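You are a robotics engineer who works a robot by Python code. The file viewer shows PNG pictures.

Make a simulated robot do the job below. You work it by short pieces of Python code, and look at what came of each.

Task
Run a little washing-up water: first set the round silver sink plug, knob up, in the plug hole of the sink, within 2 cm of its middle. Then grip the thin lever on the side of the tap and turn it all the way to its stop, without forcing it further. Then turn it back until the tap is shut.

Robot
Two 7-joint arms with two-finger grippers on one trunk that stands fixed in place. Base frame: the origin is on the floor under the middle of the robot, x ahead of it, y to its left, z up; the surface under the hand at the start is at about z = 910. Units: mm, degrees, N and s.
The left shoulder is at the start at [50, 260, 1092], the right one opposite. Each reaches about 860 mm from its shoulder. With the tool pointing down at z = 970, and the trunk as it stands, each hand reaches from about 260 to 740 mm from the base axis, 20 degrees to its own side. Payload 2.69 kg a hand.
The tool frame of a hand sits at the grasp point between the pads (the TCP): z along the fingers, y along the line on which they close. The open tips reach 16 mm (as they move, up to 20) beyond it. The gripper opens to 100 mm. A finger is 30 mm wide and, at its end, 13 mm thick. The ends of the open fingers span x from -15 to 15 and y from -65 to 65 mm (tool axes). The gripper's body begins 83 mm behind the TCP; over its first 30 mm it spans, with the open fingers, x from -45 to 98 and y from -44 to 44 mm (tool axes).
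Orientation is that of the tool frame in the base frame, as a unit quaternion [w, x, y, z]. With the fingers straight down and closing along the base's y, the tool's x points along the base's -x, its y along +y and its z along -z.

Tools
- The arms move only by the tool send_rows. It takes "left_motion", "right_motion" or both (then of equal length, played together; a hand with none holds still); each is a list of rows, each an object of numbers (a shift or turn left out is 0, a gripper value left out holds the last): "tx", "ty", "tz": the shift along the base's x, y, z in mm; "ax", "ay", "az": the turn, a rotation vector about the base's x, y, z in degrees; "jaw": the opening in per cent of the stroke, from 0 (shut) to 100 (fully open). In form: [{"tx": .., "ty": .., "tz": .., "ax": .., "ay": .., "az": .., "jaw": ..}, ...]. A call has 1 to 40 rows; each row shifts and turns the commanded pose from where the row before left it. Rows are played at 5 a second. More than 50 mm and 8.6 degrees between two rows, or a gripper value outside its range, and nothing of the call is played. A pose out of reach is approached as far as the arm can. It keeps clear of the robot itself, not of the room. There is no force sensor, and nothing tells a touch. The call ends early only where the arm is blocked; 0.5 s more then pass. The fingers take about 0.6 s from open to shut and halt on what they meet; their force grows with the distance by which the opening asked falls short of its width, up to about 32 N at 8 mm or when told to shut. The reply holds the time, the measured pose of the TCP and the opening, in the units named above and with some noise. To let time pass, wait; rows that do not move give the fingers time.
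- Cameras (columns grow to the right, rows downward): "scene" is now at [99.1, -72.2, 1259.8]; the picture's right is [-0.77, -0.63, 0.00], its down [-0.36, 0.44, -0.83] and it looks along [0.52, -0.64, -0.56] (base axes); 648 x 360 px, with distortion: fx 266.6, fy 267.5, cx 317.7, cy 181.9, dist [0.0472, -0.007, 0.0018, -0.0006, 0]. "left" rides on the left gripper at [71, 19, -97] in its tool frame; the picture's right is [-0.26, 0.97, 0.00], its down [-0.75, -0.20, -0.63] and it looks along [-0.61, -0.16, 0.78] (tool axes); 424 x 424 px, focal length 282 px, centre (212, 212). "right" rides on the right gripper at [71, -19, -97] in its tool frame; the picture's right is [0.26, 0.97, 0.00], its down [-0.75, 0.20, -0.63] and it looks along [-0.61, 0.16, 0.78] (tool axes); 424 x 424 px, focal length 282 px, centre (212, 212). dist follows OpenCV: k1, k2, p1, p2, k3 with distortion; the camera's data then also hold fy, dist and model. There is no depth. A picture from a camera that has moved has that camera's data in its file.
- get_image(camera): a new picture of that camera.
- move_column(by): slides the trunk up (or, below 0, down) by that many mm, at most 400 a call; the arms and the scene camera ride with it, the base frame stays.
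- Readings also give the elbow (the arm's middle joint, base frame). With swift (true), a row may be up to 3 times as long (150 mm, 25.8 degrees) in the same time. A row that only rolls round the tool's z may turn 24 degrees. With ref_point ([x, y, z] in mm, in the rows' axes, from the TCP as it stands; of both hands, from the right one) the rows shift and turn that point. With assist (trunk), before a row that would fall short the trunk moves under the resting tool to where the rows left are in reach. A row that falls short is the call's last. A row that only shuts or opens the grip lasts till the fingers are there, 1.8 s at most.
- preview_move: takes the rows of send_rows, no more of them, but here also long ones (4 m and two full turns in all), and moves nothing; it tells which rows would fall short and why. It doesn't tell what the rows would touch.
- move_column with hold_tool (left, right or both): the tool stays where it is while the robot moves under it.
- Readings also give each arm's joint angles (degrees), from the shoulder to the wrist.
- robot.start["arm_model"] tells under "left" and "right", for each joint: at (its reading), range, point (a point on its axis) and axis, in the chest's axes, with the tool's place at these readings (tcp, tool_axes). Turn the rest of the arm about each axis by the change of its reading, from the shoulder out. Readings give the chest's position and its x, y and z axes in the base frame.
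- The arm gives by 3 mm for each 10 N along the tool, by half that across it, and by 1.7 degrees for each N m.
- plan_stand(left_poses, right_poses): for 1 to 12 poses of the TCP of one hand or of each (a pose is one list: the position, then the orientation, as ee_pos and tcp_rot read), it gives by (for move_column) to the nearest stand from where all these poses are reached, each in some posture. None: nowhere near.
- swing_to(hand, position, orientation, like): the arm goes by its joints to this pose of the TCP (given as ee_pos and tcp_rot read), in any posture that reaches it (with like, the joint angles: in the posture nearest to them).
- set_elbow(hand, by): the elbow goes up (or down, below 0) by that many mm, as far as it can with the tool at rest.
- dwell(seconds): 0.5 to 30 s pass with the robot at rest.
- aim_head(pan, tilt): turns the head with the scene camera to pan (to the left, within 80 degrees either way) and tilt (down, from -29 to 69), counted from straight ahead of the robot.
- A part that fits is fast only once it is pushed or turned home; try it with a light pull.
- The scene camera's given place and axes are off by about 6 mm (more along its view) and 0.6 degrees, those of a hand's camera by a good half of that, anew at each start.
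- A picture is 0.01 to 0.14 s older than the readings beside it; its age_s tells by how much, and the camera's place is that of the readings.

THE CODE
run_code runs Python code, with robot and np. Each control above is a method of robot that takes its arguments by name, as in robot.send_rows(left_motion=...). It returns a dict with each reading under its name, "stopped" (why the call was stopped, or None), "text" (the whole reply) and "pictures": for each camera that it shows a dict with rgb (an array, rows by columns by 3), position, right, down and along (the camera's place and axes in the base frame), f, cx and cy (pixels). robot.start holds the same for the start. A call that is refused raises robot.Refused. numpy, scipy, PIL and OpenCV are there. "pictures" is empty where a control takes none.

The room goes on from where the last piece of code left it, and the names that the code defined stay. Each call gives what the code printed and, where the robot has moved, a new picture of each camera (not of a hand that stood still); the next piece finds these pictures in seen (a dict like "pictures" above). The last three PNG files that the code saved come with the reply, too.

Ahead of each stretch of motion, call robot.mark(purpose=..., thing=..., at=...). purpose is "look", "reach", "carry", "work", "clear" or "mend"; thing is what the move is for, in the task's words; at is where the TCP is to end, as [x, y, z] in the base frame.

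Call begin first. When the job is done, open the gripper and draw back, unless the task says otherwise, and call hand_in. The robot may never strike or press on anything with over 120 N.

Request:
begin()

```text
The code runs in /workdir/runs/start0.
t: 0.0
left_ee_pos: [375.1, -36.1, 1264.4]
left_tcp_rot: [0.0, -0.001, 1.0, 0.0]
left_finger_gap: 100.2
left_joint angles: [133.6, -1.0, -80.3, 61.4, -52.3, 115.2, -104.9]
left_elbow: [286.1, 234.5, 1319.5]
right_ee_pos: [291.8, -422.3, 1272.5]
right_tcp_rot: [0.0, -0.001, 1.0, 0.0]
right_finger_gap: 100.2
right_joint angles: [12.6, 135.0, 19.7, 91.0, -39.5, 115.2, -164.0]
right_elbow: [18.4, -485.7, 1328.1]
trunk travel left (down, up): [-150.0, 173.0]
chest position: [0.6, -0.0, 1092.6]
chest axes: [[1.0, 0.0004, 0.0], [-0.0004, 1.0, 0.0], [0.0, 0.0, 1.0]]
head pan, tilt: [-50.7, 34.3]
at 0 s; pictures: scene, right, left
```

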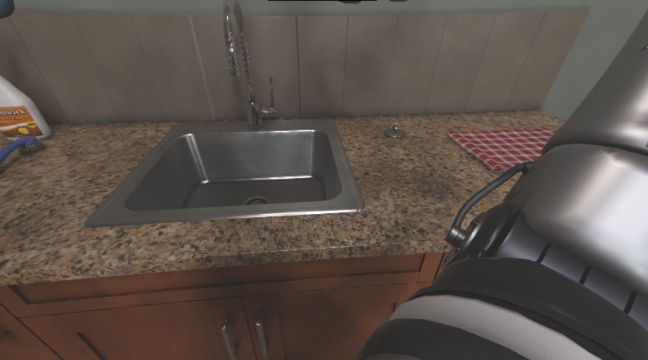

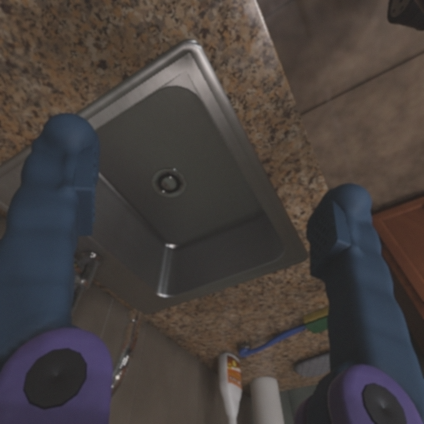

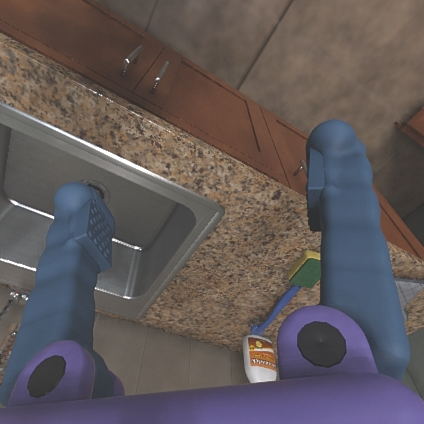

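```python
from PIL import Image
import cv2
S=robot.start
print(S.keys())
for k,v in S['pictures'].items():
    print(k,{a:(b if a!='rgb' else b.shape) for a,b in v.items()})
print(S['text'])
print(S['arm_model'])
def save(p,name,box=None,sc=3):
    im=Image.fromarray(p['rgb'])
    if box: im=im.crop(box)
    im=im.resize((im.width*sc,im.height*sc),Image.BICUBIC); im.save(name)
save(S['pictures']['scene'],'s.png',None,3)
save(S['pictures']['scene'],'s2.png',(200,0,440,220),5)
save(S['pictures']['right'],'r.png',None,3)
```

```text
dict_keys(['stopped', 'text', 't', 'left_ee_pos', 'left_tcp_rot', 'left_finger_gap', 'left_joint angles', 'left_elbow', 'right_ee_pos', 'right_tcp_rot', 'right_finger_gap', 'right_joint angles', 'right_elbow', 'trunk travel left (down, up)', 'chest position', 'chest axes', 'head pan, tilt', 'pictures', 'arm_model'])
scene {'position': array([  99.1,  -72.2, 1259.8]), 'right': array([-0.7737, -0.6336,  0.    ]), 'down': array([-0.3566,  0.4354, -0.8266]), 'along': array([ 0.5237, -0.6395, -0.5628]), 'f': 266.6, 'cx': 317.7, 'cy': 181.9, 'fy': 267.5, 'dist': array([ 0.0472, -0.007 ,  0.0018, -0.0006,  0.    ]), 'model': 'radial', 'age_s': 0.044, 'rgb': (360, 648, 3)}
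right {'position': array([ 220.5, -441.9, 1370.3]), 'right': array([-2.594e-01,  9.658e-01, -2.000e-04]), 'down': array([0.7506, 0.2017, 0.6293]), 'along': array([ 0.6078,  0.163 , -0.7772]), 'f': 282.0, 'cx': 212.0, 'cy': 212.0, 'age_s': 0.044, 'rgb': (424, 424, 3)}
left {'position': array([ 304.9,  -17. , 1361.3]), 'right': array([ 2.563e-01,  9.666e-01, -7.000e-04]), 'down': array([ 0.7499, -0.1984,  0.6312]), 'along': array([ 0.6099, -0.1624, -0.7757]), 'f': 282.0, 'cx': 212.0, 'cy': 212.0, 'age_s': 0.043, 'rgb': (424, 424, 3)}
t: 0.0
left_ee_pos: [375.1, -36.1, 1264.4]
left_tcp_rot: [0.0, -0.001, 1.0, 0.0]
left_finger_gap: 100.2
left_joint angles: [133.6, -1.0, -80.3, 61.4, -52.3, 115.2, -104.9]
left_elbow: [286.1, 234.5, 1319.5]
right_ee_pos: [291.8, -422.3, 1272.5]
right_tcp_rot: [0.0, -0.001, 1.0, 0.0]
right_finger_gap: 100.2
right_joint angles: [12.6, 135.0, 19.7, 91.0, -39.5, 115.2, -164.0]
right_elbow: [18.4, -485.7, 1328.1]
trunk travel left (down, up): [-150.0, 173.0]
chest position: [0.6, -0.0, 1092.6]
chest axes: [[1.0, 0.0004, 0.0], [-0.0004, 1.0, 0.0], [0.0, 0.0, 1.0]]
head pan, tilt: [-50.7, 34.3]
{'left': {'at': [133.61, -1.0, -80.35, 61.44, -52.31, 115.16, -104.88], 'range': [[-66.0, 170.0], [-23.0, 147.0], [-147.0, 147.0], [2.0, 144.0], [-164.0, 164.0], [-115.0, 115.0], [-172.0, 172.0]], 'point': [[50.0, 191.4, 0.0], [50.0, 260.0, 0.0], [121.7, 258.3, 68.3], [286.3, 234.5, 229.8], [324.2, 154.2, 284.5], [375.0, -36.0, 377.1], [375.1, -36.1, 322.1]], 'axis': [[0.0, -1.0, 0.0], [-0.6897, 0.0, 0.724], [-0.7239, 0.0174, -0.6896], [0.6779, -0.1677, -0.7158], [-0.2336, 0.8741, -0.426], [0.9661, 0.2583, 0.0002], [-0.0004, 0.0008, 1.0]], 'slides': [False, False, False, False, False, False, False], 'tcp': [375.1, -36.2, 172.1], 'tool_axes': [[-1.0, -0.0015, -0.0004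], [-0.0015, 1.0, -0.0008], [0.0004, -0.0008, -1.0]]}, 'right': {'at': [12.59, 135.03, 19.71, 91.02, -39.53, 115.16, -163.96], 'range': [[-66.0, 170.0], [-23.0, 147.0], [-147.0, 147.0], [2.0, 144.0], [-164.0, 164.0], [-115.0, 115.0], [-172.0, 172.0]], 'point': [[50.0, -191.4, 0.0], [50.0, -260.0, 0.0], [34.7, -330.0, 68.4], [16.4, -488.5, 236.6], [102.7, -476.8, 294.1], [291.9, -422.1, 386.7], [291.9, -422.1, 331.7]], 'axis': [[0.0, -1.0, 0.0], [-0.9759, 0.0, -0.218], [-0.1543, -0.7067, 0.6904], [-0.4743, 0.666, 0.5758], [0.8694, 0.2512, 0.4255], [-0.2775, 0.9607, -0.0002], [0.0004, -0.0001, -1.0]], 'slides': [False, False, False, False, False, False, False], 'tcp': [292.0, -422.1, 181.7], 'tool_axes': [[-1.0, -0.0012, -0.0004], [-0.0012, 1.0, -0.0001], [0.0004, -0.0001, -1.0]]}}
at 0 s; pictures: s.png, s2.png, r.png
```

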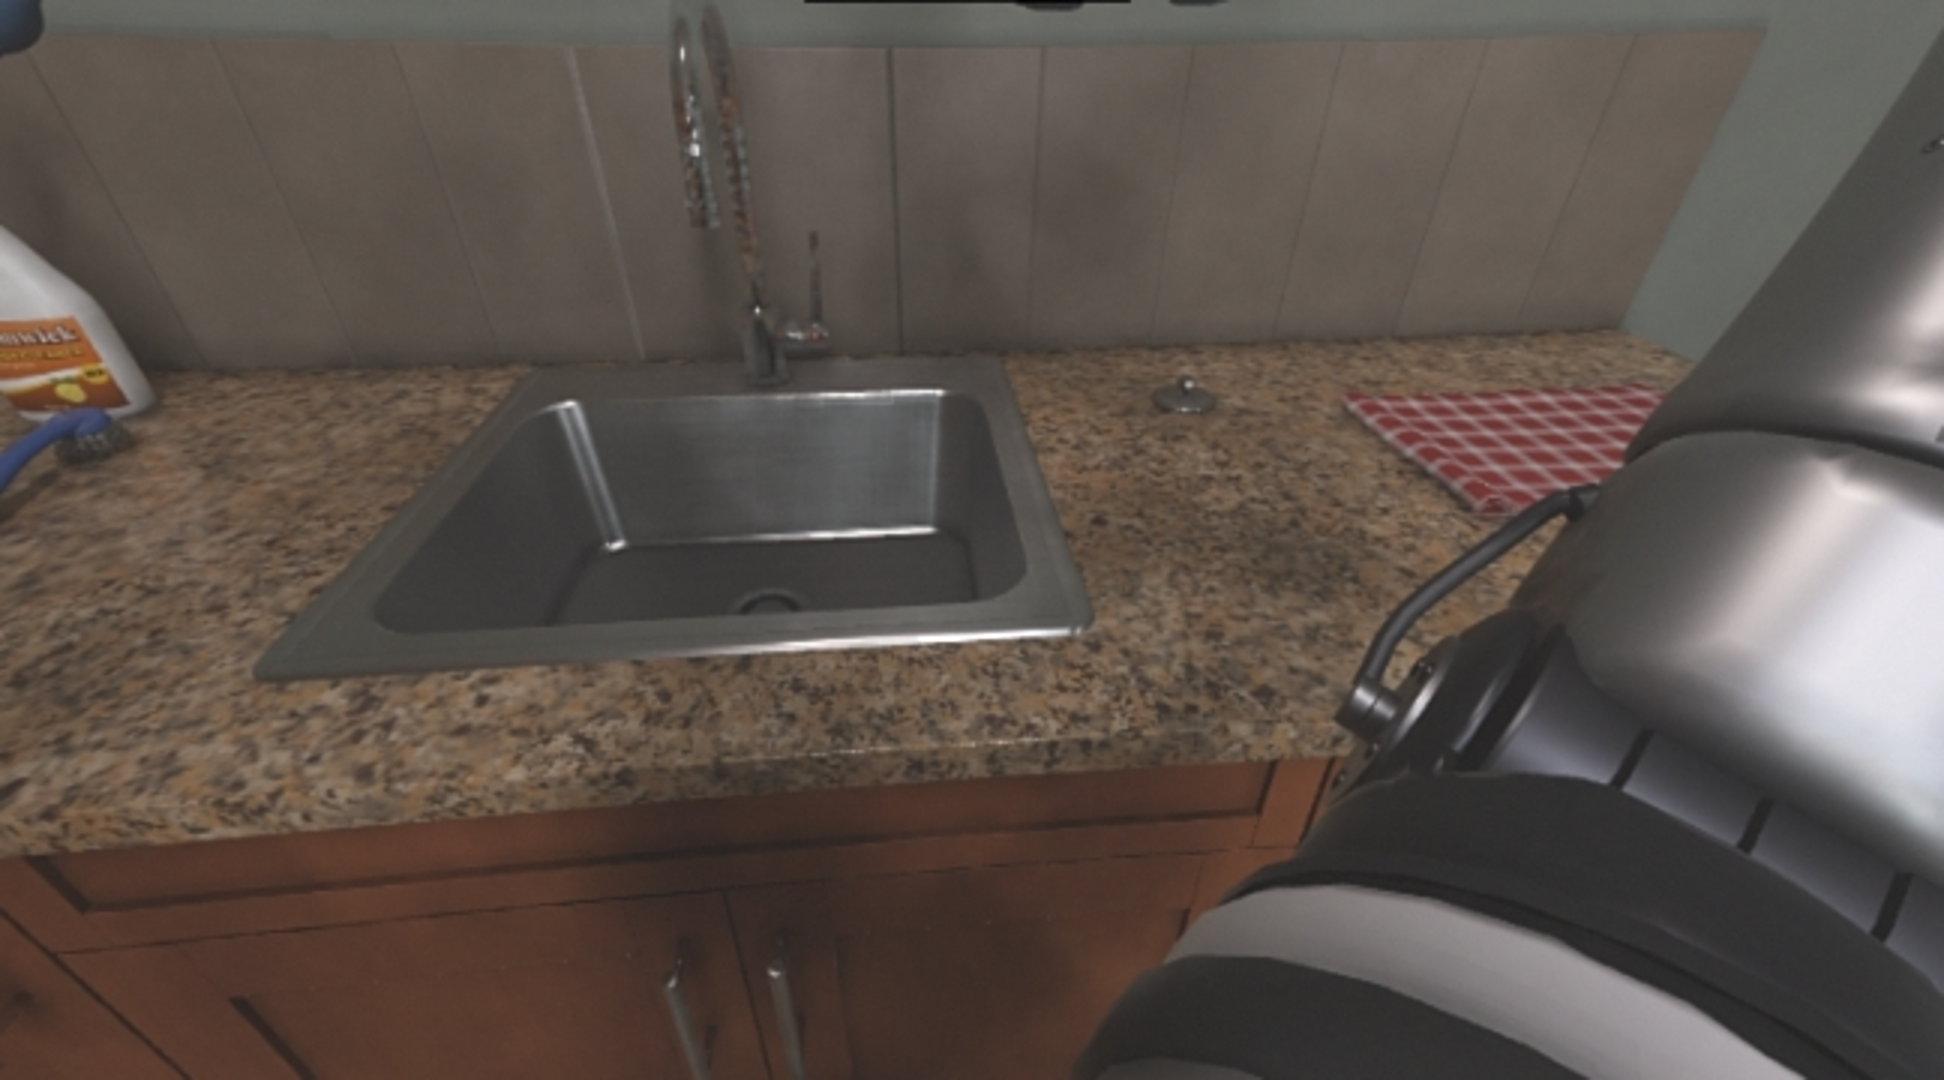

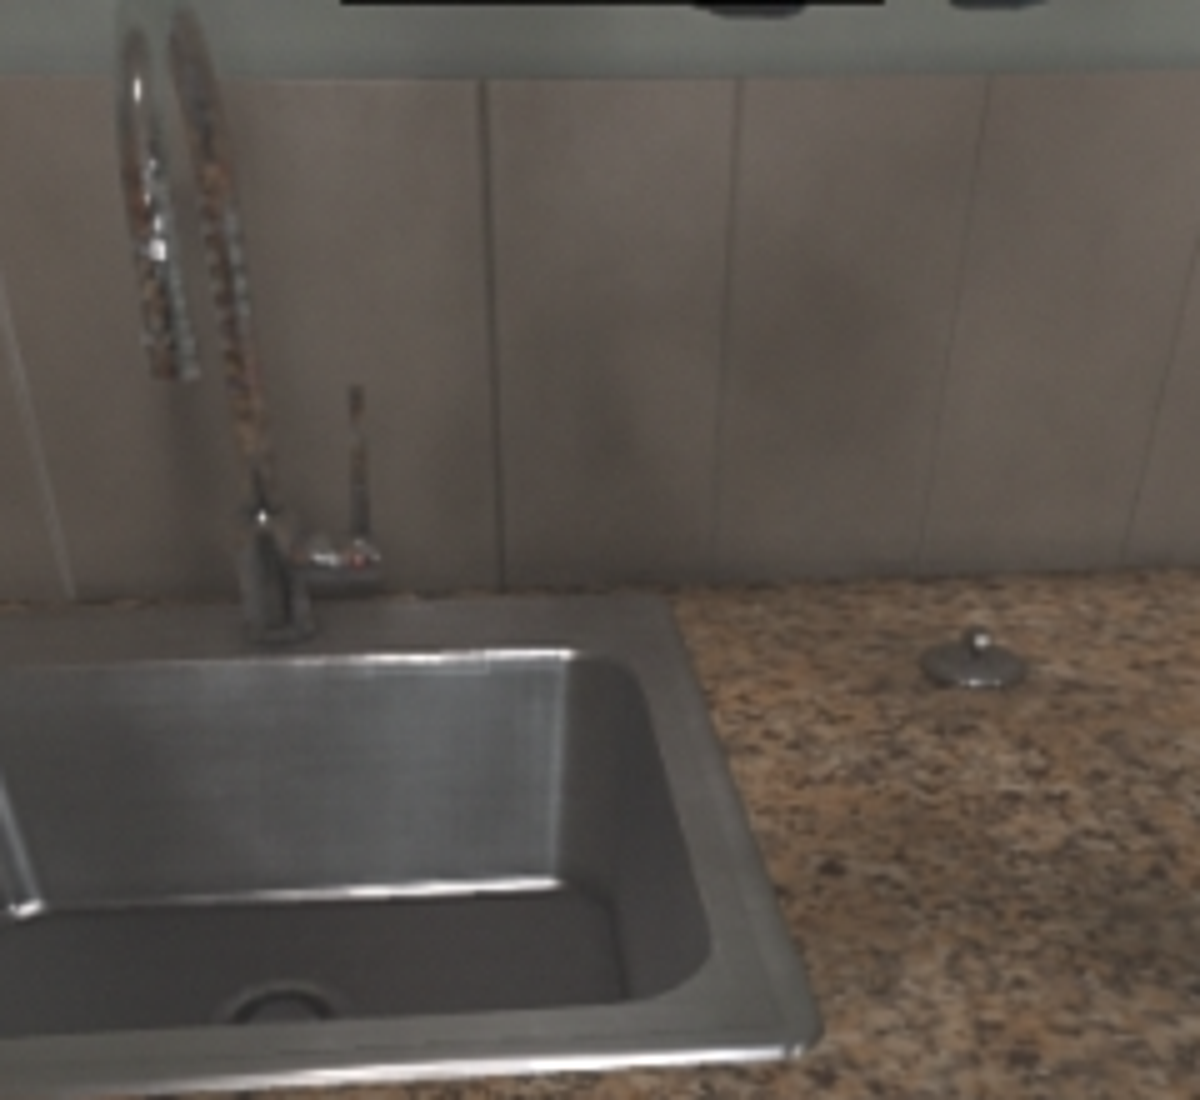

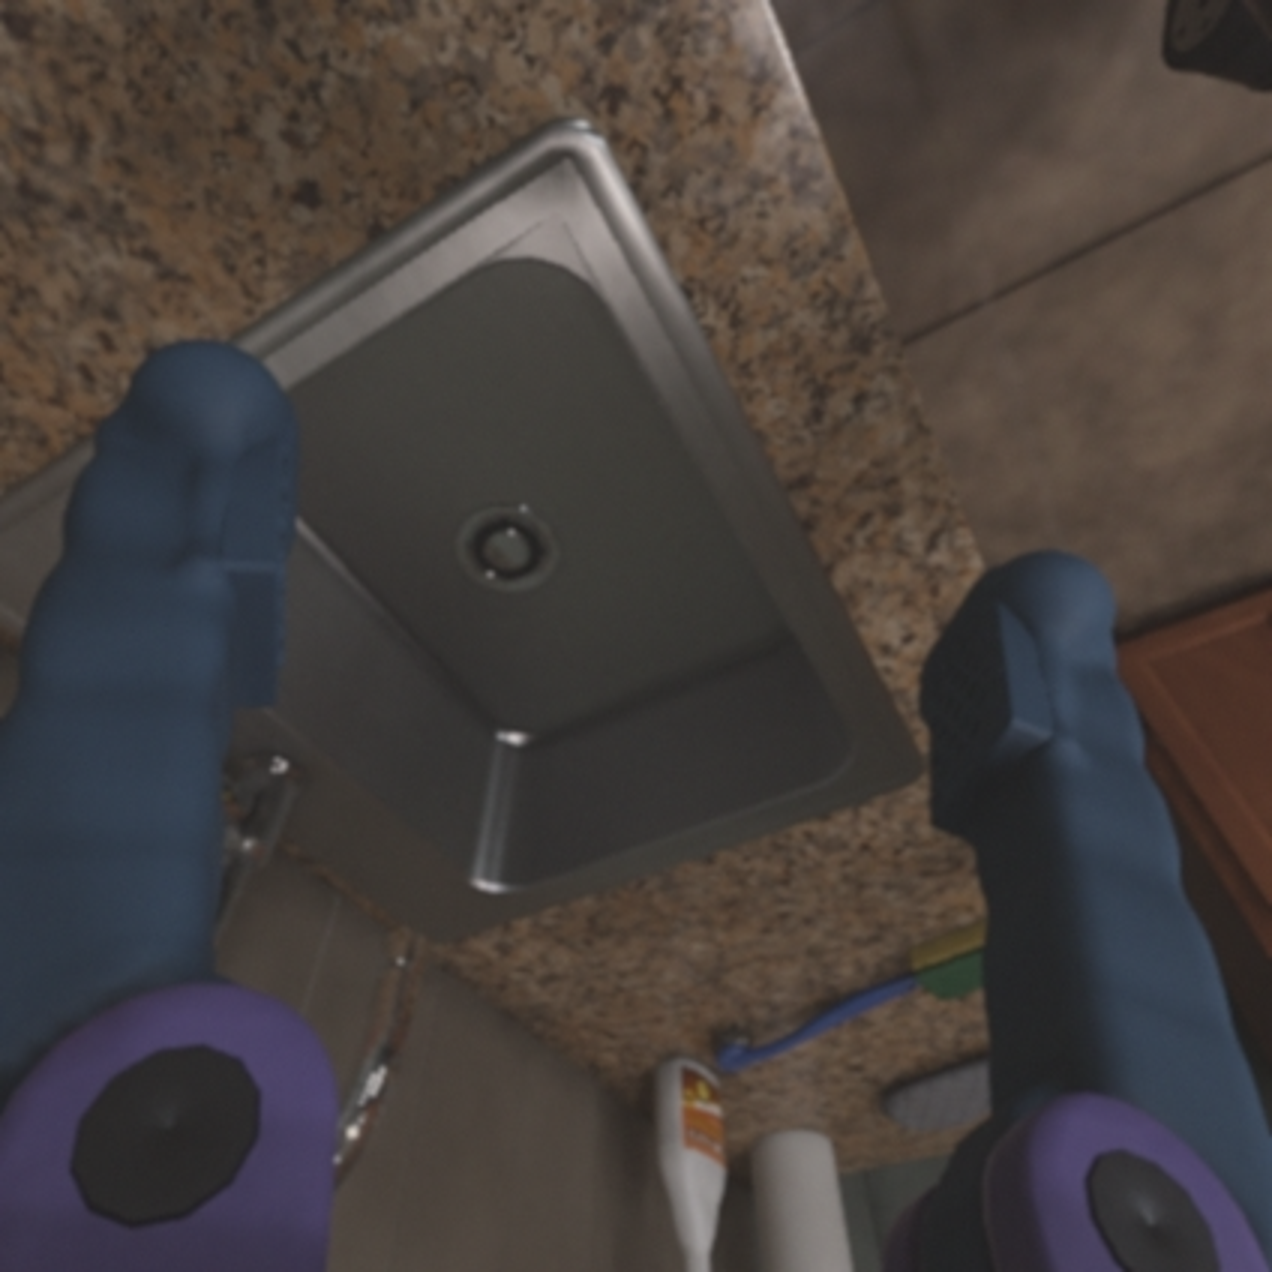

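```python
from scipy.spatial.transform import Rotation as R
np.set_printoptions(precision=1,suppress=True)
def ray(p,u,v):
    if 'dist' in p:
        K=np.array([[p['f'],0,p['cx']],[0,p['fy'],p['cy']],[0,0,1]])
        x,y=cv2.undistortPoints(np.array([[[u,v]]],float),K,np.array(p['dist']))[0,0]
    else:
        x,y=(u-p['cx'])/p['f'],(v-p['cy'])/p['f']
    d=np.array(p['along'])+x*np.array(p['right'])+y*np.array(p['down'])
    return np.array(p['position'],float),d/np.linalg.norm(d)
def onz(p,u,v,z):
    o,d=ray(p,u,v); return o+d*(z-o[2])/d[2]
def tri(*obs):
    A=np.zeros((3,3));b=np.zeros(3);rs=[ray(*o) for o in obs]
    for o,d in rs:
        M=np.eye(3)-np.outer(d,d);A+=M;b+=M@o
    X=np.linalg.solve(A,b)
    return X,[round(float(np.linalg.norm(np.cross(X-o,d))),1) for o,d in rs]
def proj(p,X):
    v=np.array(X,float)-p['position']; c=np.array([v@p['right'],v@p['down'],v@p['along']])
    if 'dist' in p:
        K=np.array([[p['f'],0,p['cx']],[0,p['fy'],p['cy']],[0,0,1]])
        return cv2.projectPoints(c[None],np.zeros(3),np.zeros(3),K,np.array(p['dist']))[0][0,0]
    return np.array([p['cx']+p['f']*c[0]/c[2],p['cy']+p['f']*c[1]/c[2]])
P0=S['pictures'];sc,rc,lc=P0['scene'],P0['right'],P0['left']
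save(lc,'l.png',None,3)
print('hole',tri((sc,770/3,609/3),(rc,507/3,548/3)))
print('corner fr',tri((sc,1090/3,632/3),(rc,582/3,118/3)))
print('corner fl',tri((sc,253/3,678/3),(rc,925/3,768/3),(lc,225,208)))
print('corner bl',tri((sc,535/3,365/3),(rc,440/3,943/3)))
print('bottom bl',tri((sc,615/3,546/3),(rc,512/3,738/3)))
for n,(u,v) in dict(fr=(1090,632),fl=(253,678),bl=(535,365),br=(998,357),plug=(1185,400),tapbase=(768,378),edgeL=(0,835),edgeR=(1300,725),wallL=(200,372),wallR=(1600,333),cloth=(1345,397),cloth2=(1480,510)).items():
    print(n,onz(sc,u/3,v/3,910))
```

```text
hole (array([ 640.3, -445. ,  752.1]), [1.9, 1.9])
corner fr (array([ 287.6, -450.1,  909. ]), [1.8, 1.8])
corner fl (array([653.2, -86.2, 913.6]), [4.3, 3.6, 3.6])
corner bl (array([ 978.8, -432. ,  927.5]), [0.3, 0.3])
bottom bl (array([ 855.4, -403.6,  761.3]), [3.3, 3.3])
fr [ 288.8 -448.6  910. ]
fl [665.2 -89.3 910. ]
bl [1024.3 -450.7  910. ]
br [ 634.2 -809.6  910. ]
plug [ 407.9 -835.1  910. ]
tapbase [ 794.3 -595.3  910. ]
edgeL [628.4  20.6 910. ]
edgeR [ 152.1 -455.   910. ]
wallL [1269.9 -212.2  910. ]
wallR [  105.8 -1328.2   910. ]
cloth [ 281.4 -946.3  910. ]
cloth2 [ 124.7 -783.1  910. ]
at 0 s; pictures: l.png
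```

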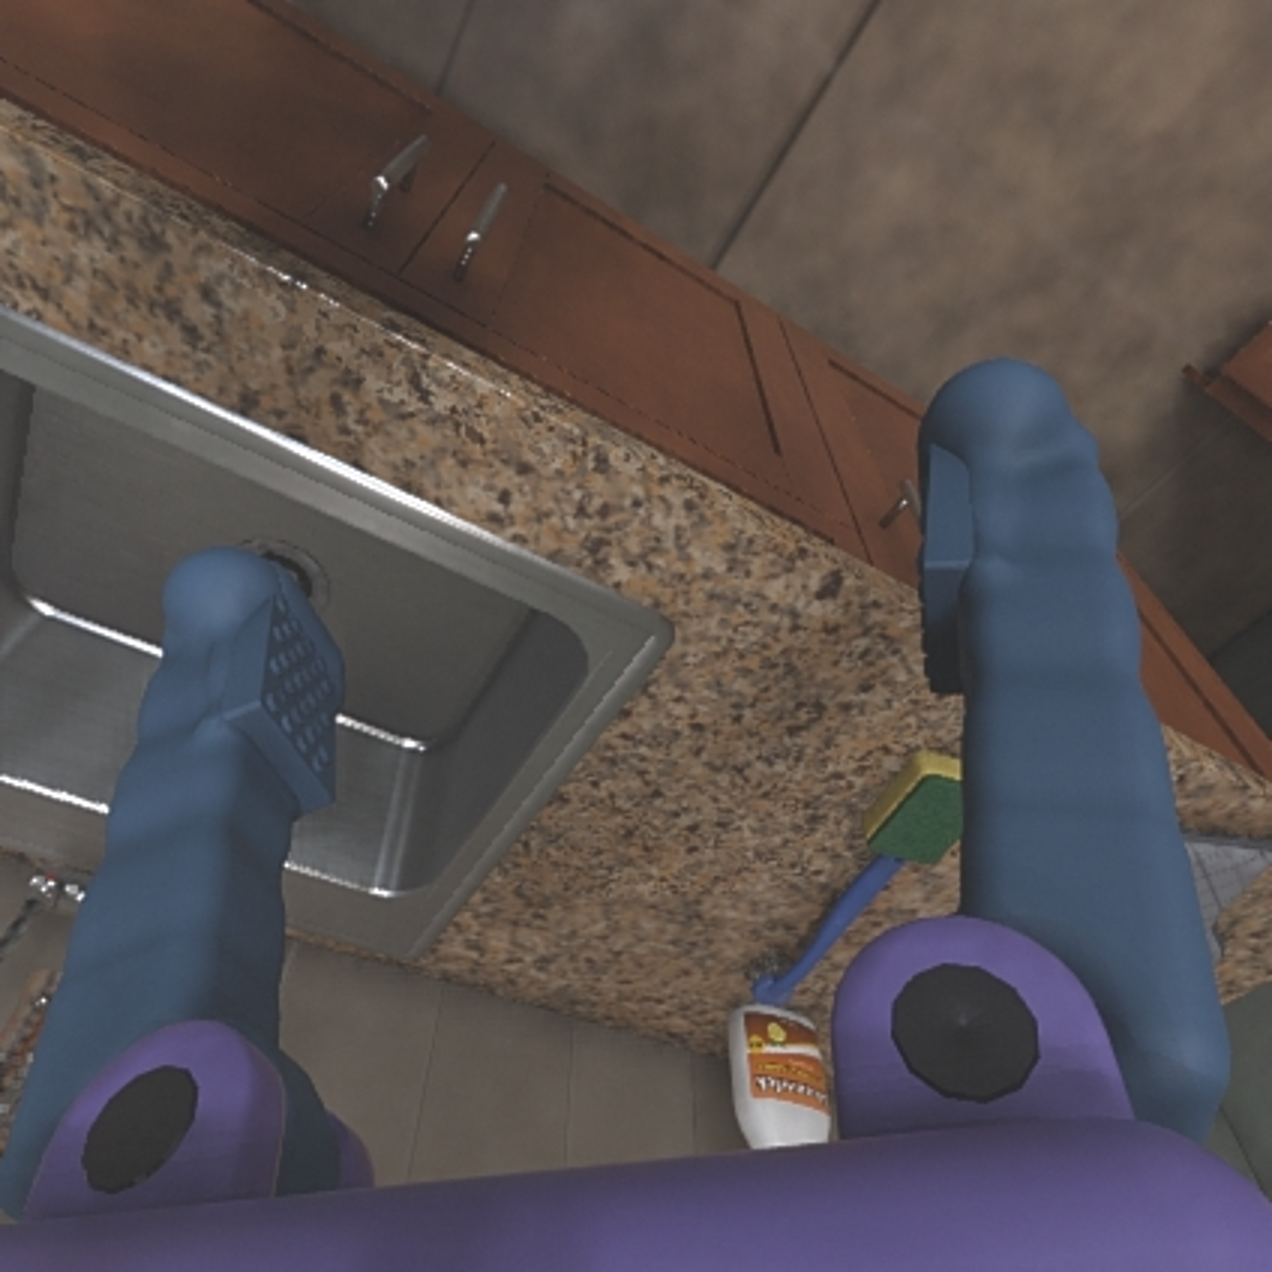

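```python
def avg(cam,n=6):
    ims=[]
    for i in range(n):
        r=robot.get_image(camera=cam); p=r['pictures'][cam]; ims.append(p['rgb'].astype(float))
    q=dict(p); q['rgb']=np.clip(np.mean(ims,0),0,255).astype(np.uint8); return q
def crop(p,name,box,sc=8,gain=1.0,grid=10):
    from PIL import ImageDraw
    a=np.clip(p['rgb'].astype(float)*gain,0,255).astype(np.uint8)
    im=Image.fromarray(a).crop(box); im=im.resize((im.width*sc,im.height*sc),Image.BICUBIC)
    d=ImageDraw.Draw(im)
    if grid:
        for u in range((box[0]//grid+1)*grid,box[2],grid):
            x=(u-box[0]+.5)*sc; d.line([(x,0),(x,8)],fill='yellow'); d.text((x+2,8),str(u),fill='yellow')
        for v in range((box[1]//grid+1)*grid,box[3],grid):
            y=(v-box[1]+.5)*sc; d.line([(0,y),(8,y)],fill='yellow'); d.text((10,y-4),str(v),fill='yellow')
    im.save(name); return im
sc=avg('scene');lc=avg('left');rc=avg('right')
crop(sc,'a.png',(210,0,310,140),8,1.6)
crop(sc,'b.png',(370,110,420,150),16,1.5)
crop(lc,'c.png',(0,260,80,380),8,1.4)
def ad(X): X=np.array(X,float); return np.array([(X[0]+X[1])/2**.5,(X[0]-X[1])/2**.5,X[2]])
def xy(a,d,z): return np.array([(a+d)/2**.5,(a-d)/2**.5,z])
X,e=tri((sc,811/3,333/3),(lc,45/3,885/3));print(X,ad(X),e)
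```

```text
[ 742.5 -619.3  965.8] [ 87.1 962.9 965.8] [0.6, 0.6]
at 0 s; pictures: a.png, b.png, c.png
```

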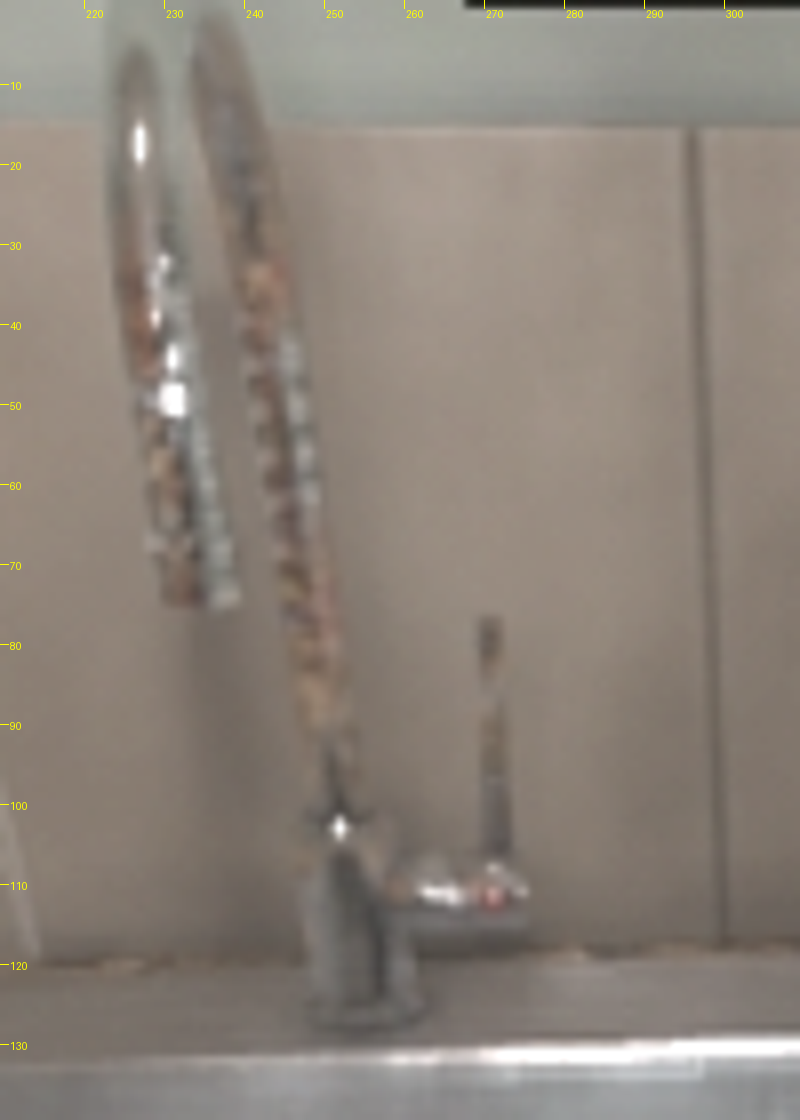

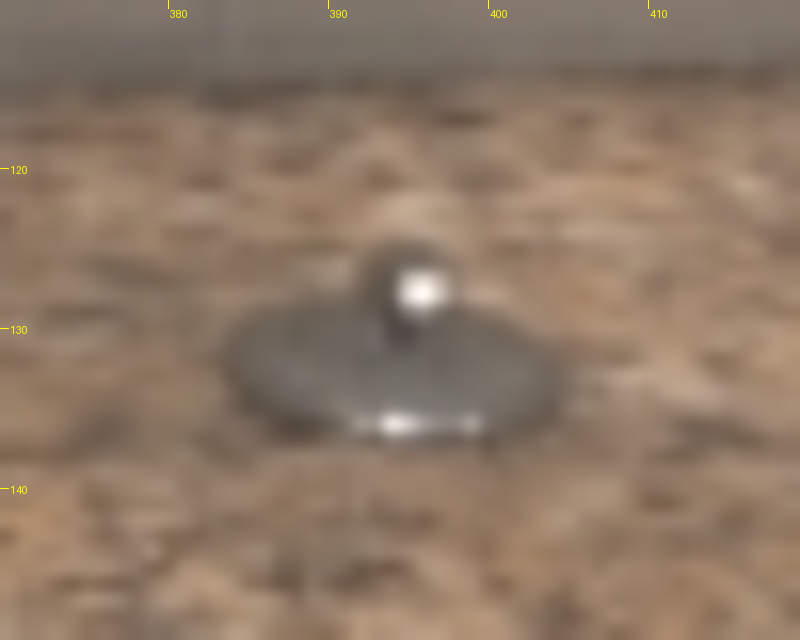

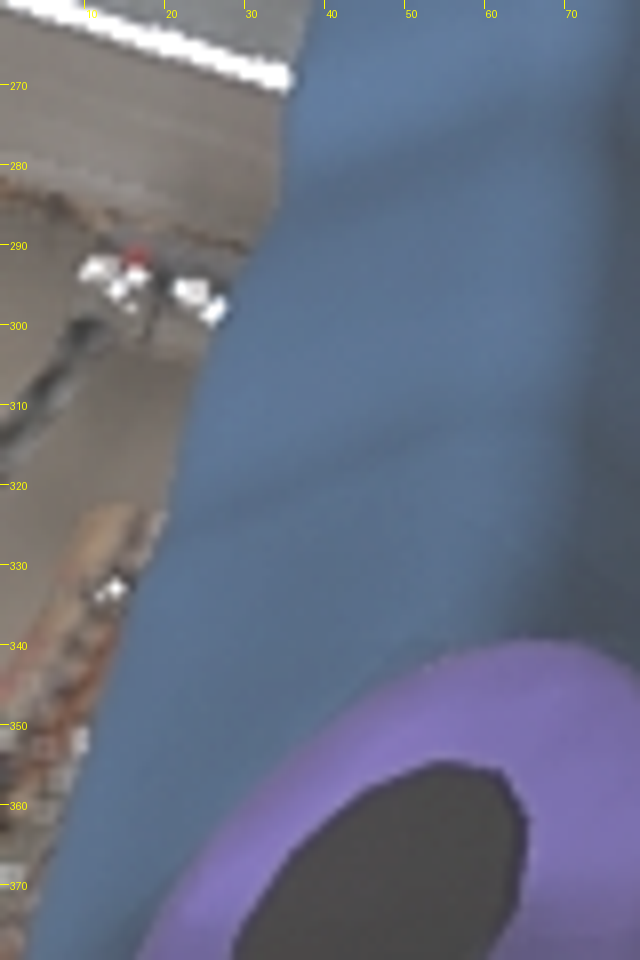

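```python
def onplane(p,u,v,n,c):
    o,d=ray(p,u,v); n=np.array(n,float); return o+d*(c-o@n)/(d@n)
EA=np.array([1,1,0])/2**.5; ED=np.array([1,-1,0])/2**.5; EZ=np.array([0,0,1.])
X,e=tri((sc,271,111.3),(lc,16.3,291.5));print('red dot',X,ad(X),e)
for n,(u,v) in dict(top=(270.5,76.5),root=(271.5,107),hubend=(275.3,113),hubL=(260,113),base=(255,124),pipe=(249,85),pipe2=(241,30)).items():
    print(n,ad(onplane(sc,u,v,ED,968)))
for a in (130,140,150):
  for n,(u,v) in dict(outlet=(234.3,75),bend=(226,10)).items():
    print(a,n,ad(onplane(sc,u,v,EA,a)))
print('spout',[ad(tri((sc,234.3,75),(rc,403/3,935/3))[0]),tri((sc,234.3,75),(rc,403/3,935/3))[1]])
for z in (912,915,918):
    c=onz(sc,394.3,132.7,z); print(c,ad(c),np.linalg.norm(onz(sc,383.5,132.5,z)-onz(sc,405,133.3,z)), onplane(sc,395,127.3,ED,ad(c)[1]))
def ori(az,lean,camfar=True,roll=0):
    # fingers lean from straight down toward azimuth az
    h=np.array([np.cos(np.radians(az)),np.sin(np.radians(az)),0]);l=np.radians(lean)
    z=h*np.sin(l)-EZ*np.cos(l); x=h*np.cos(l)+EZ*np.sin(l)
    if not camfar: x=-x
    return R.from_matrix(np.c_[x,np.cross(z,x),z])*R.from_euler('z',roll,degrees=True)
def q(r): a=r.as_quat(); return [float(a[3]),float(a[0]),float(a[1]),float(a[2])]
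def rq(w): return R.from_quat([w[1],w[2],w[3],w[0]])
for cf in (True,False):
  for lean in (0,10,20,30):
    r=robot.plan_stand(right_poses=[[404,-826,936]+q(ori(-58,lean,cf)),[640,-445,775]+q(ori(-20,lean,cf))])
    print(cf,lean,r['text'])
```

```text
red dot [ 731.4 -609.9  967.3] [ 85.9 948.5 967.3] [3.7, 3.7]
top [  75.9  968.  1068.6]
root [ 82.1 968.  977.3]
hubend [ 72.  968.  957.5]
hubL [120.3 968.  959.1]
base [140.9 968.  922.9]
pipe [ 142.   968.  1045.6]
pipe2 [ 141.6  968.  1186.9]
130 outlet [ 130.   705.9 1131.7]
130 bend [ 130.   736.3 1238.7]
140 outlet [ 140.   758.6 1120.1]
140 bend [ 140.   791.8 1236.8]
150 outlet [ 150.   811.3 1108.6]
150 bend [ 150.   847.2 1234.9]
spout [array([ 145.4,  790.7, 1112.2]), [1.1, 1.1]]
[ 410.1 -833.9  912. ] [-299.7  879.6  912. ] 66.12086159690176 [ 410.6 -833.3  930. ]
[ 407.4 -827.3  915. ] [-296.9  873.   915. ] 65.550526390488 [ 407.9 -826.7  932.9]
[ 404.7 -820.7  918. ] [-294.2  866.5  918. ] 64.98019118407412 [ 405.3 -820.1  935.7]
True 0 by: None
True 10 by: None
True 20 by: 0.0
True 30 by: 0.0
False 0 by: None
False 10 by: None
False 20 by: 0.0
False 30 by: 0.0
at 0 s; pictures: scene
```

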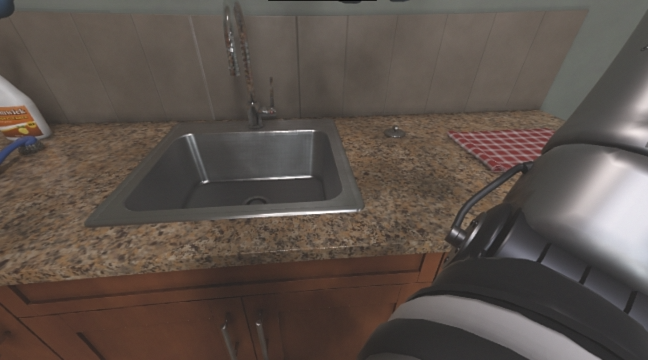

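```python
from scipy.spatial.transform import Slerp
from scipy.interpolate import CubicSpline, PchipInterpolator
from scipy.optimize import least_squares
AM=S['arm_model']['right']
def fk(j,chest=np.array([0.6,0,1092.6])):
    Rm=np.eye(3);t=np.zeros(3);pts=[]
    for i in range(7):
        p=np.array(AM['point'][i]);a=np.array(AM['axis'][i]);a=a/np.linalg.norm(a)
        pts.append(Rm@p+t+chest)
        Q=R.from_rotvec(a*np.radians(j[i]-AM['at'][i])).as_matrix()
        t=t+Rm@(p-Q@p);Rm=Rm@Q
    return Rm@np.array(AM['tcp'])+t+chest,R.from_matrix(Rm@np.array(AM['tool_axes']).T),np.array(pts)
lo,hi=np.array(AM['range']).T
def ik(p,r,j0,w=0.02):
    def f(j):
        P,Rr,_=fk(j); return np.r_[P-p,(Rr*r.inv()).as_rotvec()*300,w*(j-j0)]
    s=least_squares(f,np.clip(j0,lo+.01,hi-.01),bounds=(lo,hi)); return s.x,np.linalg.norm(s.fun[:6])
cur={'p':np.array(S['right_ee_pos'],float),'r':rq(S['right_tcp_rot']),'jaw':100}
def mkrow(p0,r0,p1,r1,jaw=None):
    d=p1-p0;a=np.degrees((r1*r0.inv()).as_rotvec())
    row=dict(tx=float(d[0]),ty=float(d[1]),tz=float(d[2]),ax=float(a[0]),ay=float(a[1]),az=float(a[2]))
    if jaw is not None: row['jaw']=float(jaw)
    return row
def prev(wps):
    rows=[];p,r=cur['p'],cur['r']
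    for P,Rr in wps:
        rows.append(mkrow(p,r,np.array(P,float),Rr));p,r=np.array(P,float),Rr
    return robot.preview_move(right_motion=rows)['text']
for az1,lean in ((-65,25),(-70,30)):
    o1=ori(az1,lean,False);o2=ori(-30,lean,False);o3=ori(-30,80,False)
    W=[([385,-780,1030],o1),([408,-827,936],o1),([408,-827,985],o1),(xy(-20,690,985),o2),(xy(60,720,860),o2),([640,-445,775],o2),(xy(40,720,880),o2),(xy(40,850,1040),o3),(xy(77,968,1045),o3)]
    print(prev(W))
    j=np.array(AM['at']);p,r=cur['p'],cur['r']
    for P,Rr in W:
        P=np.array(P,float)
        sl=Slerp([0,1],R.concatenate([r,Rr]))
        for s in np.linspace(.2,1,5): j,e=ik(p+(P-p)*s,sl(s),j)
        p,r=P,Rr;pts=fk(j)[2]
        print(j,round(e,1),'elbow',ad(pts[3]),'wrist',ad(pts[5]))
```

```text
right hand would fall short: row 6, 8, 9 (row 6: joint 1, 2 at its end (1 is at the shoulder); short by 17.0 mm and 0.0 degrees; another posture of the arm reaches the last pose; with assist the robot looks for a place from which the rows are in reach)
[   7.7  109.9  -13.2   72.9  -87.8   73.6 -133.1] 0.0 elbow [-365.3  443.5 1202.1] wrist [-249.7  742.3 1215.8]
[ -22.9  105.6    3.    59.1  -83.3   60.7 -138.7] 0.0 elbow [-335.   481.9 1167.4] wrist [-266.7  791.8 1121.8]
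[ -18.9  108.2    3.3   57.3  -82.1   66.  -141.1] 0.0 elbow [-332.3  478.3 1184.8] wrist [-266.7  791.8 1170.8]
[ -10.8  119.1    4.8  109.4  -86.6   59.7 -121.4] 0.0 elbow [-316.1  458.1 1248.1] wrist [ -42.4  606.3 1170.8]
[ -47.1  131.5   17.3   97.5  -92.2   41.  -107.4] 0.0 elbow [-195.3  516.3 1230.8] wrist [  37.6  636.3 1045.8]
[ -66.   147.    17.6   77.3  -77.8   28.4 -111.9] 19.0 elbow [ -85.2  529.6 1189.1] wrist [101.1 674.6 972.1]
[ -38.8  137.8    4.7   99.8  -82.7   33.3 -111.6] 0.0 elbow [-184.   495.3 1271.5] wrist [  17.6  636.3 1065.8]
[ -42.2  116.4   26.1   97.5 -164.    48.5  -73.4] 13.0 elbow [-271.8  508.7 1195. ] wrist [  -7.9  656.4 1088.3]
[ -66.   129.1   40.9   61.2 -162.2   29.4  -72. ] 0.0 elbow [-178.   540.3 1167.6] wrist [  24.8  773.  1080.6]
right hand would fall short: row 6, 8, 9 (row 6: joint 1, 2 at its end (1 is at the shoulder); short by 14.0 mm and 0.0 degrees; another posture of the arm reaches the last pose; with assist the robot looks for a place from which the rows are in reach)
[  10.3  110.5  -16.4   77.7  -93.9   71.7 -123. ] 0.0 elbow [-368.7  438.9 1204.7] wrist [-236.   730.9 1207.5]
[ -17.8  104.2   -0.1   64.6  -93.7   59.9 -126.5] 0.0 elbow [-343.4  476.8 1163.6] wrist [-253.   780.4 1113.5]
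[ -13.7  106.9    0.2   63.2  -91.7   64.8 -129.6] 0.0 elbow [-341.5  472.7 1181.3] wrist [-253.   780.4 1162.5]
[  -7.9  117.1    2.8  113.2  -94.7   58.5 -116.1] 0.0 elbow [-326.8  455.7 1239.8] wrist [ -46.5  591.  1162.5]
[ -46.9  129.9   17.6  101.1 -104.4   41.   -97.4] 0.0 elbow [-203.6  516.7 1226.7] wrist [  33.5  621.  1037.5]
[-66.  147.   17.2  80.1 -92.9  26.8 -97.3] 16.0 elbow [ -85.3  529.6 1189.1] wrist [ 99.4 662.  962.8]
[-38.1 136.8   4.4 103.5 -97.2  32.4 -98.5] 0.0 elbow [-190.7  495.1 1270.4] wrist [  13.5  621.  1057.5]
[ -42.2  116.4   26.1   97.5 -164.    48.5  -73.4] 13.0 elbow [-271.8  508.7 1195. ] wrist [  -7.9  656.4 1088.3]
[ -66.   129.1   40.9   61.2 -162.2   29.4  -72. ] 0.0 elbow [-178.   540.3 1167.6] wrist [  24.8  773.  1080.6]
at 0 s; pictures: scene
```

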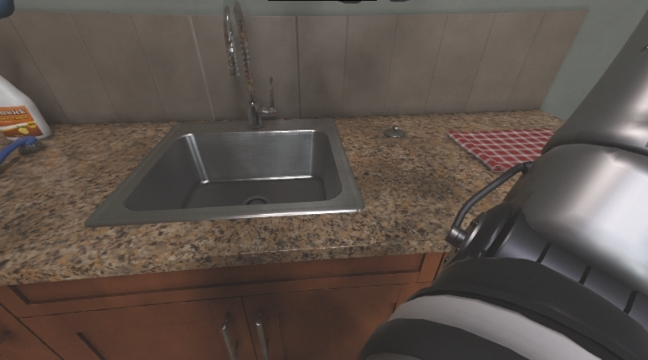

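```python
rng=np.random.default_rng(0)
def sols(P,Rr,n=60):
    out=[]
    for i in range(n):
        j0=lo+(hi-lo)*rng.random(7)
        j,e=ik(np.array(P,float),Rr,j0,0.001)
        if e<1: out.append(j)
    return out
for cf in (True,False):
    print('camfar',cf)
    for name,P,Rr in (('plug',[408,-827,936],ori(-58,25,cf)),('hole',[640,-445,775],ori(-25,25,cf)),('lever',xy(77,968,1045),ori(-30,75,cf))):
        ss=sols(P,Rr,50); print(name,len(ss))
        ss.sort(key=lambda j:-np.min(np.minimum(j-lo,hi-j)))
        for j in ss[:7]: print('  ',j,'elbow',ad(fk(j)[2][3]))
```

```text
camfar True
plug 35
   [106.3  29.4 102.   59.5  80.5  58.8 -32.1] elbow [ -85.2  535.7 1166.5]
   [ 92.2  28.5  86.6  59.5 102.4  71.5 -31.8] elbow [ -73.5  541.5 1104.8]
   [ 90.5  28.6  84.7  59.5 104.9  73.  -31.4] elbow [ -73.9  541.8 1097.1]
   [ 101.1   86.8  -96.3   59.4 -104.9   73.    31.9] elbow [-353.7  478.5 1097.7]
   [109.9  30.2 106.   59.5  74.2  55.5 -31.2] elbow [ -92.6  533.2 1181.4]
   [111.   30.5 107.2  59.5  72.3  54.5 -30.9] elbow [ -95.2  532.4 1185.7]
   [-28.5  96.4  24.4  59.4 -96.3  67.9  32.9] elbow [-352.8  477.4 1123.6]
hole 38
   [  81.7   51.  -100.3   72.4 -111.6   56.8   56.4] elbow [-164.8  547.9 1056.9]
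   [  81.9   50.9 -100.6   72.4 -111.5   56.7   56.4] elbow [-164.6  548.  1057.6]
   [  73.6   51.3  -86.8   72.4   62.6  -61.6 -126.1] elbow [-170.5  543.7 1031. ]
   [  82.9   50.8 -102.3   72.4 -110.8   56.1   56.7] elbow [-163.6  548.4 1060.8]
   [  63.8   50.   -70.3   72.4   55.5  -67.2 -129.9] elbow [-172.6  535.6  998.5]
   [  85.5   50.4 -106.6   72.4 -108.9   54.4   57.4] elbow [-160.8  549.2 1069.2]
   [  62.5   49.7  -68.    72.4 -125.6   68.    49.5] elbow [-172.4  534.2  993.9]
lever 42
   [  83.2   56.6  -76.6   59.7   25.   -37.7 -119.2] elbow [-195.9  546.2 1073.7]
   [  81.8   56.4  -74.    59.7   24.6  -38.1 -120.4] elbow [-195.2  546.1 1069.7]
   [  74.6   54.6  -60.1   59.7   22.   -39.9 -127.1] elbow [-189.6  544.5 1047.6]
   [  71.9   53.6  -54.7   59.7   20.8  -40.6 -129.8] elbow [-186.3  543.6 1038.8]
   [ 74.7   2.5  60.4  59.7 -22.7 -39.4 142.6] elbow [  55.6  468.3 1015.3]
   [ 79.3   0.4  69.2  59.7 -25.6 -37.3 135. ] elbow [  67.4  464.5 1038.2]
   [  59.8   43.6  -22.5   59.7   11.9  -44.4 -148.7] elbow [-149.   532.5  985.6]
camfar False
plug 46
   [-21.2  99.5  11.4  59.5  89.3 -64.5  33.2] elbow [-350.   477.1 1139.9]
   [103.8  86.9 -99.2  59.5  75.3 -72.8  32. ] elbow [-353.8  478.4 1098.4]
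   [-25.7  97.2  20.2  59.5  85.1 -67.   33.1] elbow [-352.4  477.2 1127.7]
   [ 111.2   30.5  107.4   59.5 -108.   -54.4  -30.8] elbow [ -95.4  532.3 1186.3]
   [-20.8 111.5 -10.6  59.5 112.2 -52.4  30.5] elbow [-323.6  480.2 1195.5]
   [ 116.6   86.6 -113.3   59.5   76.6  -72.1   32.2] elbow [-354.   478.1 1102.3]
   [-22.3 114.  -13.9  59.5 117.6 -50.   29.1] elbow [-315.2  481.6 1205.5]
hole 30
   [ 74.5  51.3 -88.3  72.5  63.2 -61.1  54.2] elbow [-170.1  544.2 1033.8]
   [ 78.4  51.3 -94.7  72.5  65.9 -58.8  55.4] elbow [-167.7  546.4 1046.2]
   [  72.9   51.3  -85.6   72.4 -117.9   62.  -126.4] elbow [-170.9  543.2 1028.6]
   [  82.5   50.9 -101.5   72.5   68.9  -56.4   56.6] elbow [-164.2  548.2 1059.3]
   [  65.2   50.3  -72.8   72.4 -123.4   66.4 -129.3] elbow [-172.7  537.1 1003.5]
   [  86.5   50.2 -108.3   72.4 -108.1   53.8 -122.3] elbow [-159.7  549.4 1072.5]
   [  59.3   48.7  -62.4   72.4 -128.2   69.9 -132. ] elbow [-171.5  530.5  982.5]
lever 44
   [ 87.9  57.  -85.1  59.8  26.4 -36.6  64.8] elbow [-197.3  546.5 1087.1]
   [ 81.4  56.3 -73.2  59.8  24.4 -38.2  59.2] elbow [-195.1  546.  1068.4]
   [ 79.7  56.  -70.   59.8  23.9 -38.6  57.7] elbow [-194.   545.7 1063.4]
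   [ 71.5  53.5 -53.8  59.8  20.6 -40.7  49.7] elbow [-185.8  543.4 1037.3]
   [ 65.1  49.7 -39.1  59.8  17.  -42.5  41.7] elbow [-172.6  539.6 1012.8]
   [ 64.7  49.3 -37.9  59.8  16.7 -42.7  41. ] elbow [-171.3  539.2 1010.9]
   [ 60.1  44.1 -23.6  59.8  12.3 -44.2  32.1] elbow [-151.   533.1  987.4]
at 0 s; pictures: none, as the robot has not moved
```

```python
LEAN=20
o1=ori(-62,LEAN,False);o2=ori(-25,LEAN,False)
knob=np.array([408,-827,933.])
pre=knob-o1.apply([0,0,1])*70+np.array([0,0,15])
jp,e=ik(pre,o1,np.array([112,80,-108,60,-100,72,-145.]));print(pre,jp,e)
j0=np.array(AM['at'])
for s in np.linspace(0,1,9):
    P,Rr,pts=fk(j0+(jp-j0)*s);print(ad(P),(Rr.apply([0,0,1])*100),ad(pts[3]),ad(pts[5]))
j=jp;p,r=pre,o1
for P,Rr in [(knob,o1),(knob+[0,0,50],o1),(xy(-20,720,985),o2),(xy(60,730,860),o2),([640,-445,775],o2),(xy(40,720,880),o2),(xy(40,850,1040),ori(-30,70,False)),(xy(77,968,1045),ori(-30,70,False))]:
    P=np.array(P,float);sl=Slerp([0,1],R.concatenate([r,Rr]))
    for s in np.linspace(.2,1,5): j,e=ik(p+(P-p)*s,sl(s),j)
    p,r=P,Rr;pts=fk(j)[2];print(j,round(e,1),'elbow',ad(pts[3]),'wrist',ad(pts[5]))
```

```text
[ 396.8 -805.9 1013.8] [ 121.2   83.9 -103.4   58.1 -108.1   90.1 -146.8] 0.0023911721522790097
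[ -91.6  505.4 1274.3] [   0.   -0. -100.] [-333.4  357.4 1329.2] [ -91.6  505.3 1479.3]
[-171.8  563.6 1263.2] [ 16.3   5.3 -98.5] [-381.7  349.2 1287.4] [-203.1  547.6 1465.1]
[-244.7  613.9 1224.5] [ 27.3   8.3 -95.8] [-414.4  350.9 1238. ] [-296.3  586.3 1421. ]
[-296.   658.4 1165.5] [ 32.9   9.9 -93.9] [-430.4  362.8 1188.1] [-358.1  625.  1358. ]
[-320.   699.4 1099.4] [ 33.9  10.  -93.6] [-430.5  383.5 1144.4] [-383.6  664.8 1291.2]
[-320.3  738.3 1041.1] [ 31.3   7.5 -94.7] [-417.5  410.2 1112.8] [-376.5  703.8 1235.2]
[-307.1  776.2 1002.6] [ 26.6   0.6 -96.4] [-395.5  438.9 1097.1] [-346.5  738.6 1200.2]
[-293.   814.   991.9] [ 21.2 -12.  -97. ] [-369.4  465.2 1098.7] [-306.4  765.9 1190.7]
[-289.3  850.4 1013.8] [ 16.1 -30.2 -94. ] [-344.1  484.8 1116.7] [-268.8  783.3 1206.4]
[ 110.8   82.6 -108.8   52.3  -99.6   76.  -147.7] 0.0 elbow [-335.4  491.6 1108.4] wrist [-275.8  806.2 1125.6]
[ 116.5   80.8 -106.2   50.  -103.3   83.  -150. ] 0.0 elbow [-329.1  495.  1119.6] wrist [-275.8  806.2 1175.6]
[ 116.1   78.8 -105.5   98.5  -97.5   84.8 -136. ] 0.0 elbow [-320.2  500.2 1124.1] wrist [ -44.   654.1 1177.6]
[ 101.2   66.  -111.7   91.4 -102.1   66.  -125.9] 0.0 elbow [-250.1  533.3 1114.7] wrist [  36.   664.1 1052.6]
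[  88.7   47.8 -111.5   67.6  -98.6   55.4 -128.6] 0.0 elbow [-145.6  550.  1079.8] wrist [113.9 701.3 967.6]
[ 103.5   70.4 -110.3   96.  -102.4   69.5 -126.5] 0.0 elbow [-274.1  524.4 1115.7] wrist [  16.   654.1 1072.6]
[ 106.1   74.1 -106.6   95.8 -151.7   53.1 -103.8] 0.0 elbow [-294.   515.3 1117.1] wrist [  -9.9  663.9 1110.1]
[ 101.5   55.1 -107.1   57.4 -138.5   34.8 -115.6] 0.0 elbow [-189.5  545.8 1127.6] wrist [  27.1  781.9 1115.1]
at 0 s; pictures: none, as the robot has not moved
```

```python
robot.mark(purpose='look',thing='the room above the sink and plug',at=[float(x) for x in cur['p']])
r=robot.aim_head(pan=-50.7,tilt=14);print(r['text'])
sc2=avg('scene',4);save(sc2,'s.png',None,3)
```

```text
t: 1.2
left_ee_pos: [375.1, -36.2, 1264.4]
left_tcp_rot: [0.0, -0.001, 1.0, 0.0]
left_finger_gap: 100.2
left_joint angles: [133.6, -1.0, -80.3, 61.4, -52.3, 115.2, -104.9]
left_elbow: [286.1, 234.5, 1319.5]
right_ee_pos: [291.6, -422.4, 1272.5]
right_tcp_rot: [0.0, -0.001, 1.0, 0.0]
right_finger_gap: 100.2
right_joint angles: [12.6, 135.0, 19.7, 91.0, -39.5, 115.2, -164.0]
right_elbow: [16.1, -489.2, 1331.1]
trunk travel left (down, up): [-150.0, 173.0]
chest position: [0.6, -0.0, 1092.6]
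chest axes: [[1.0, 0.0, 0.0], [0.0, 1.0, 0.0], [0.0, 0.0, 1.0]]
head pan, tilt: [-50.7, 14.1]
at 1 s; pictures: scene, s.png
```

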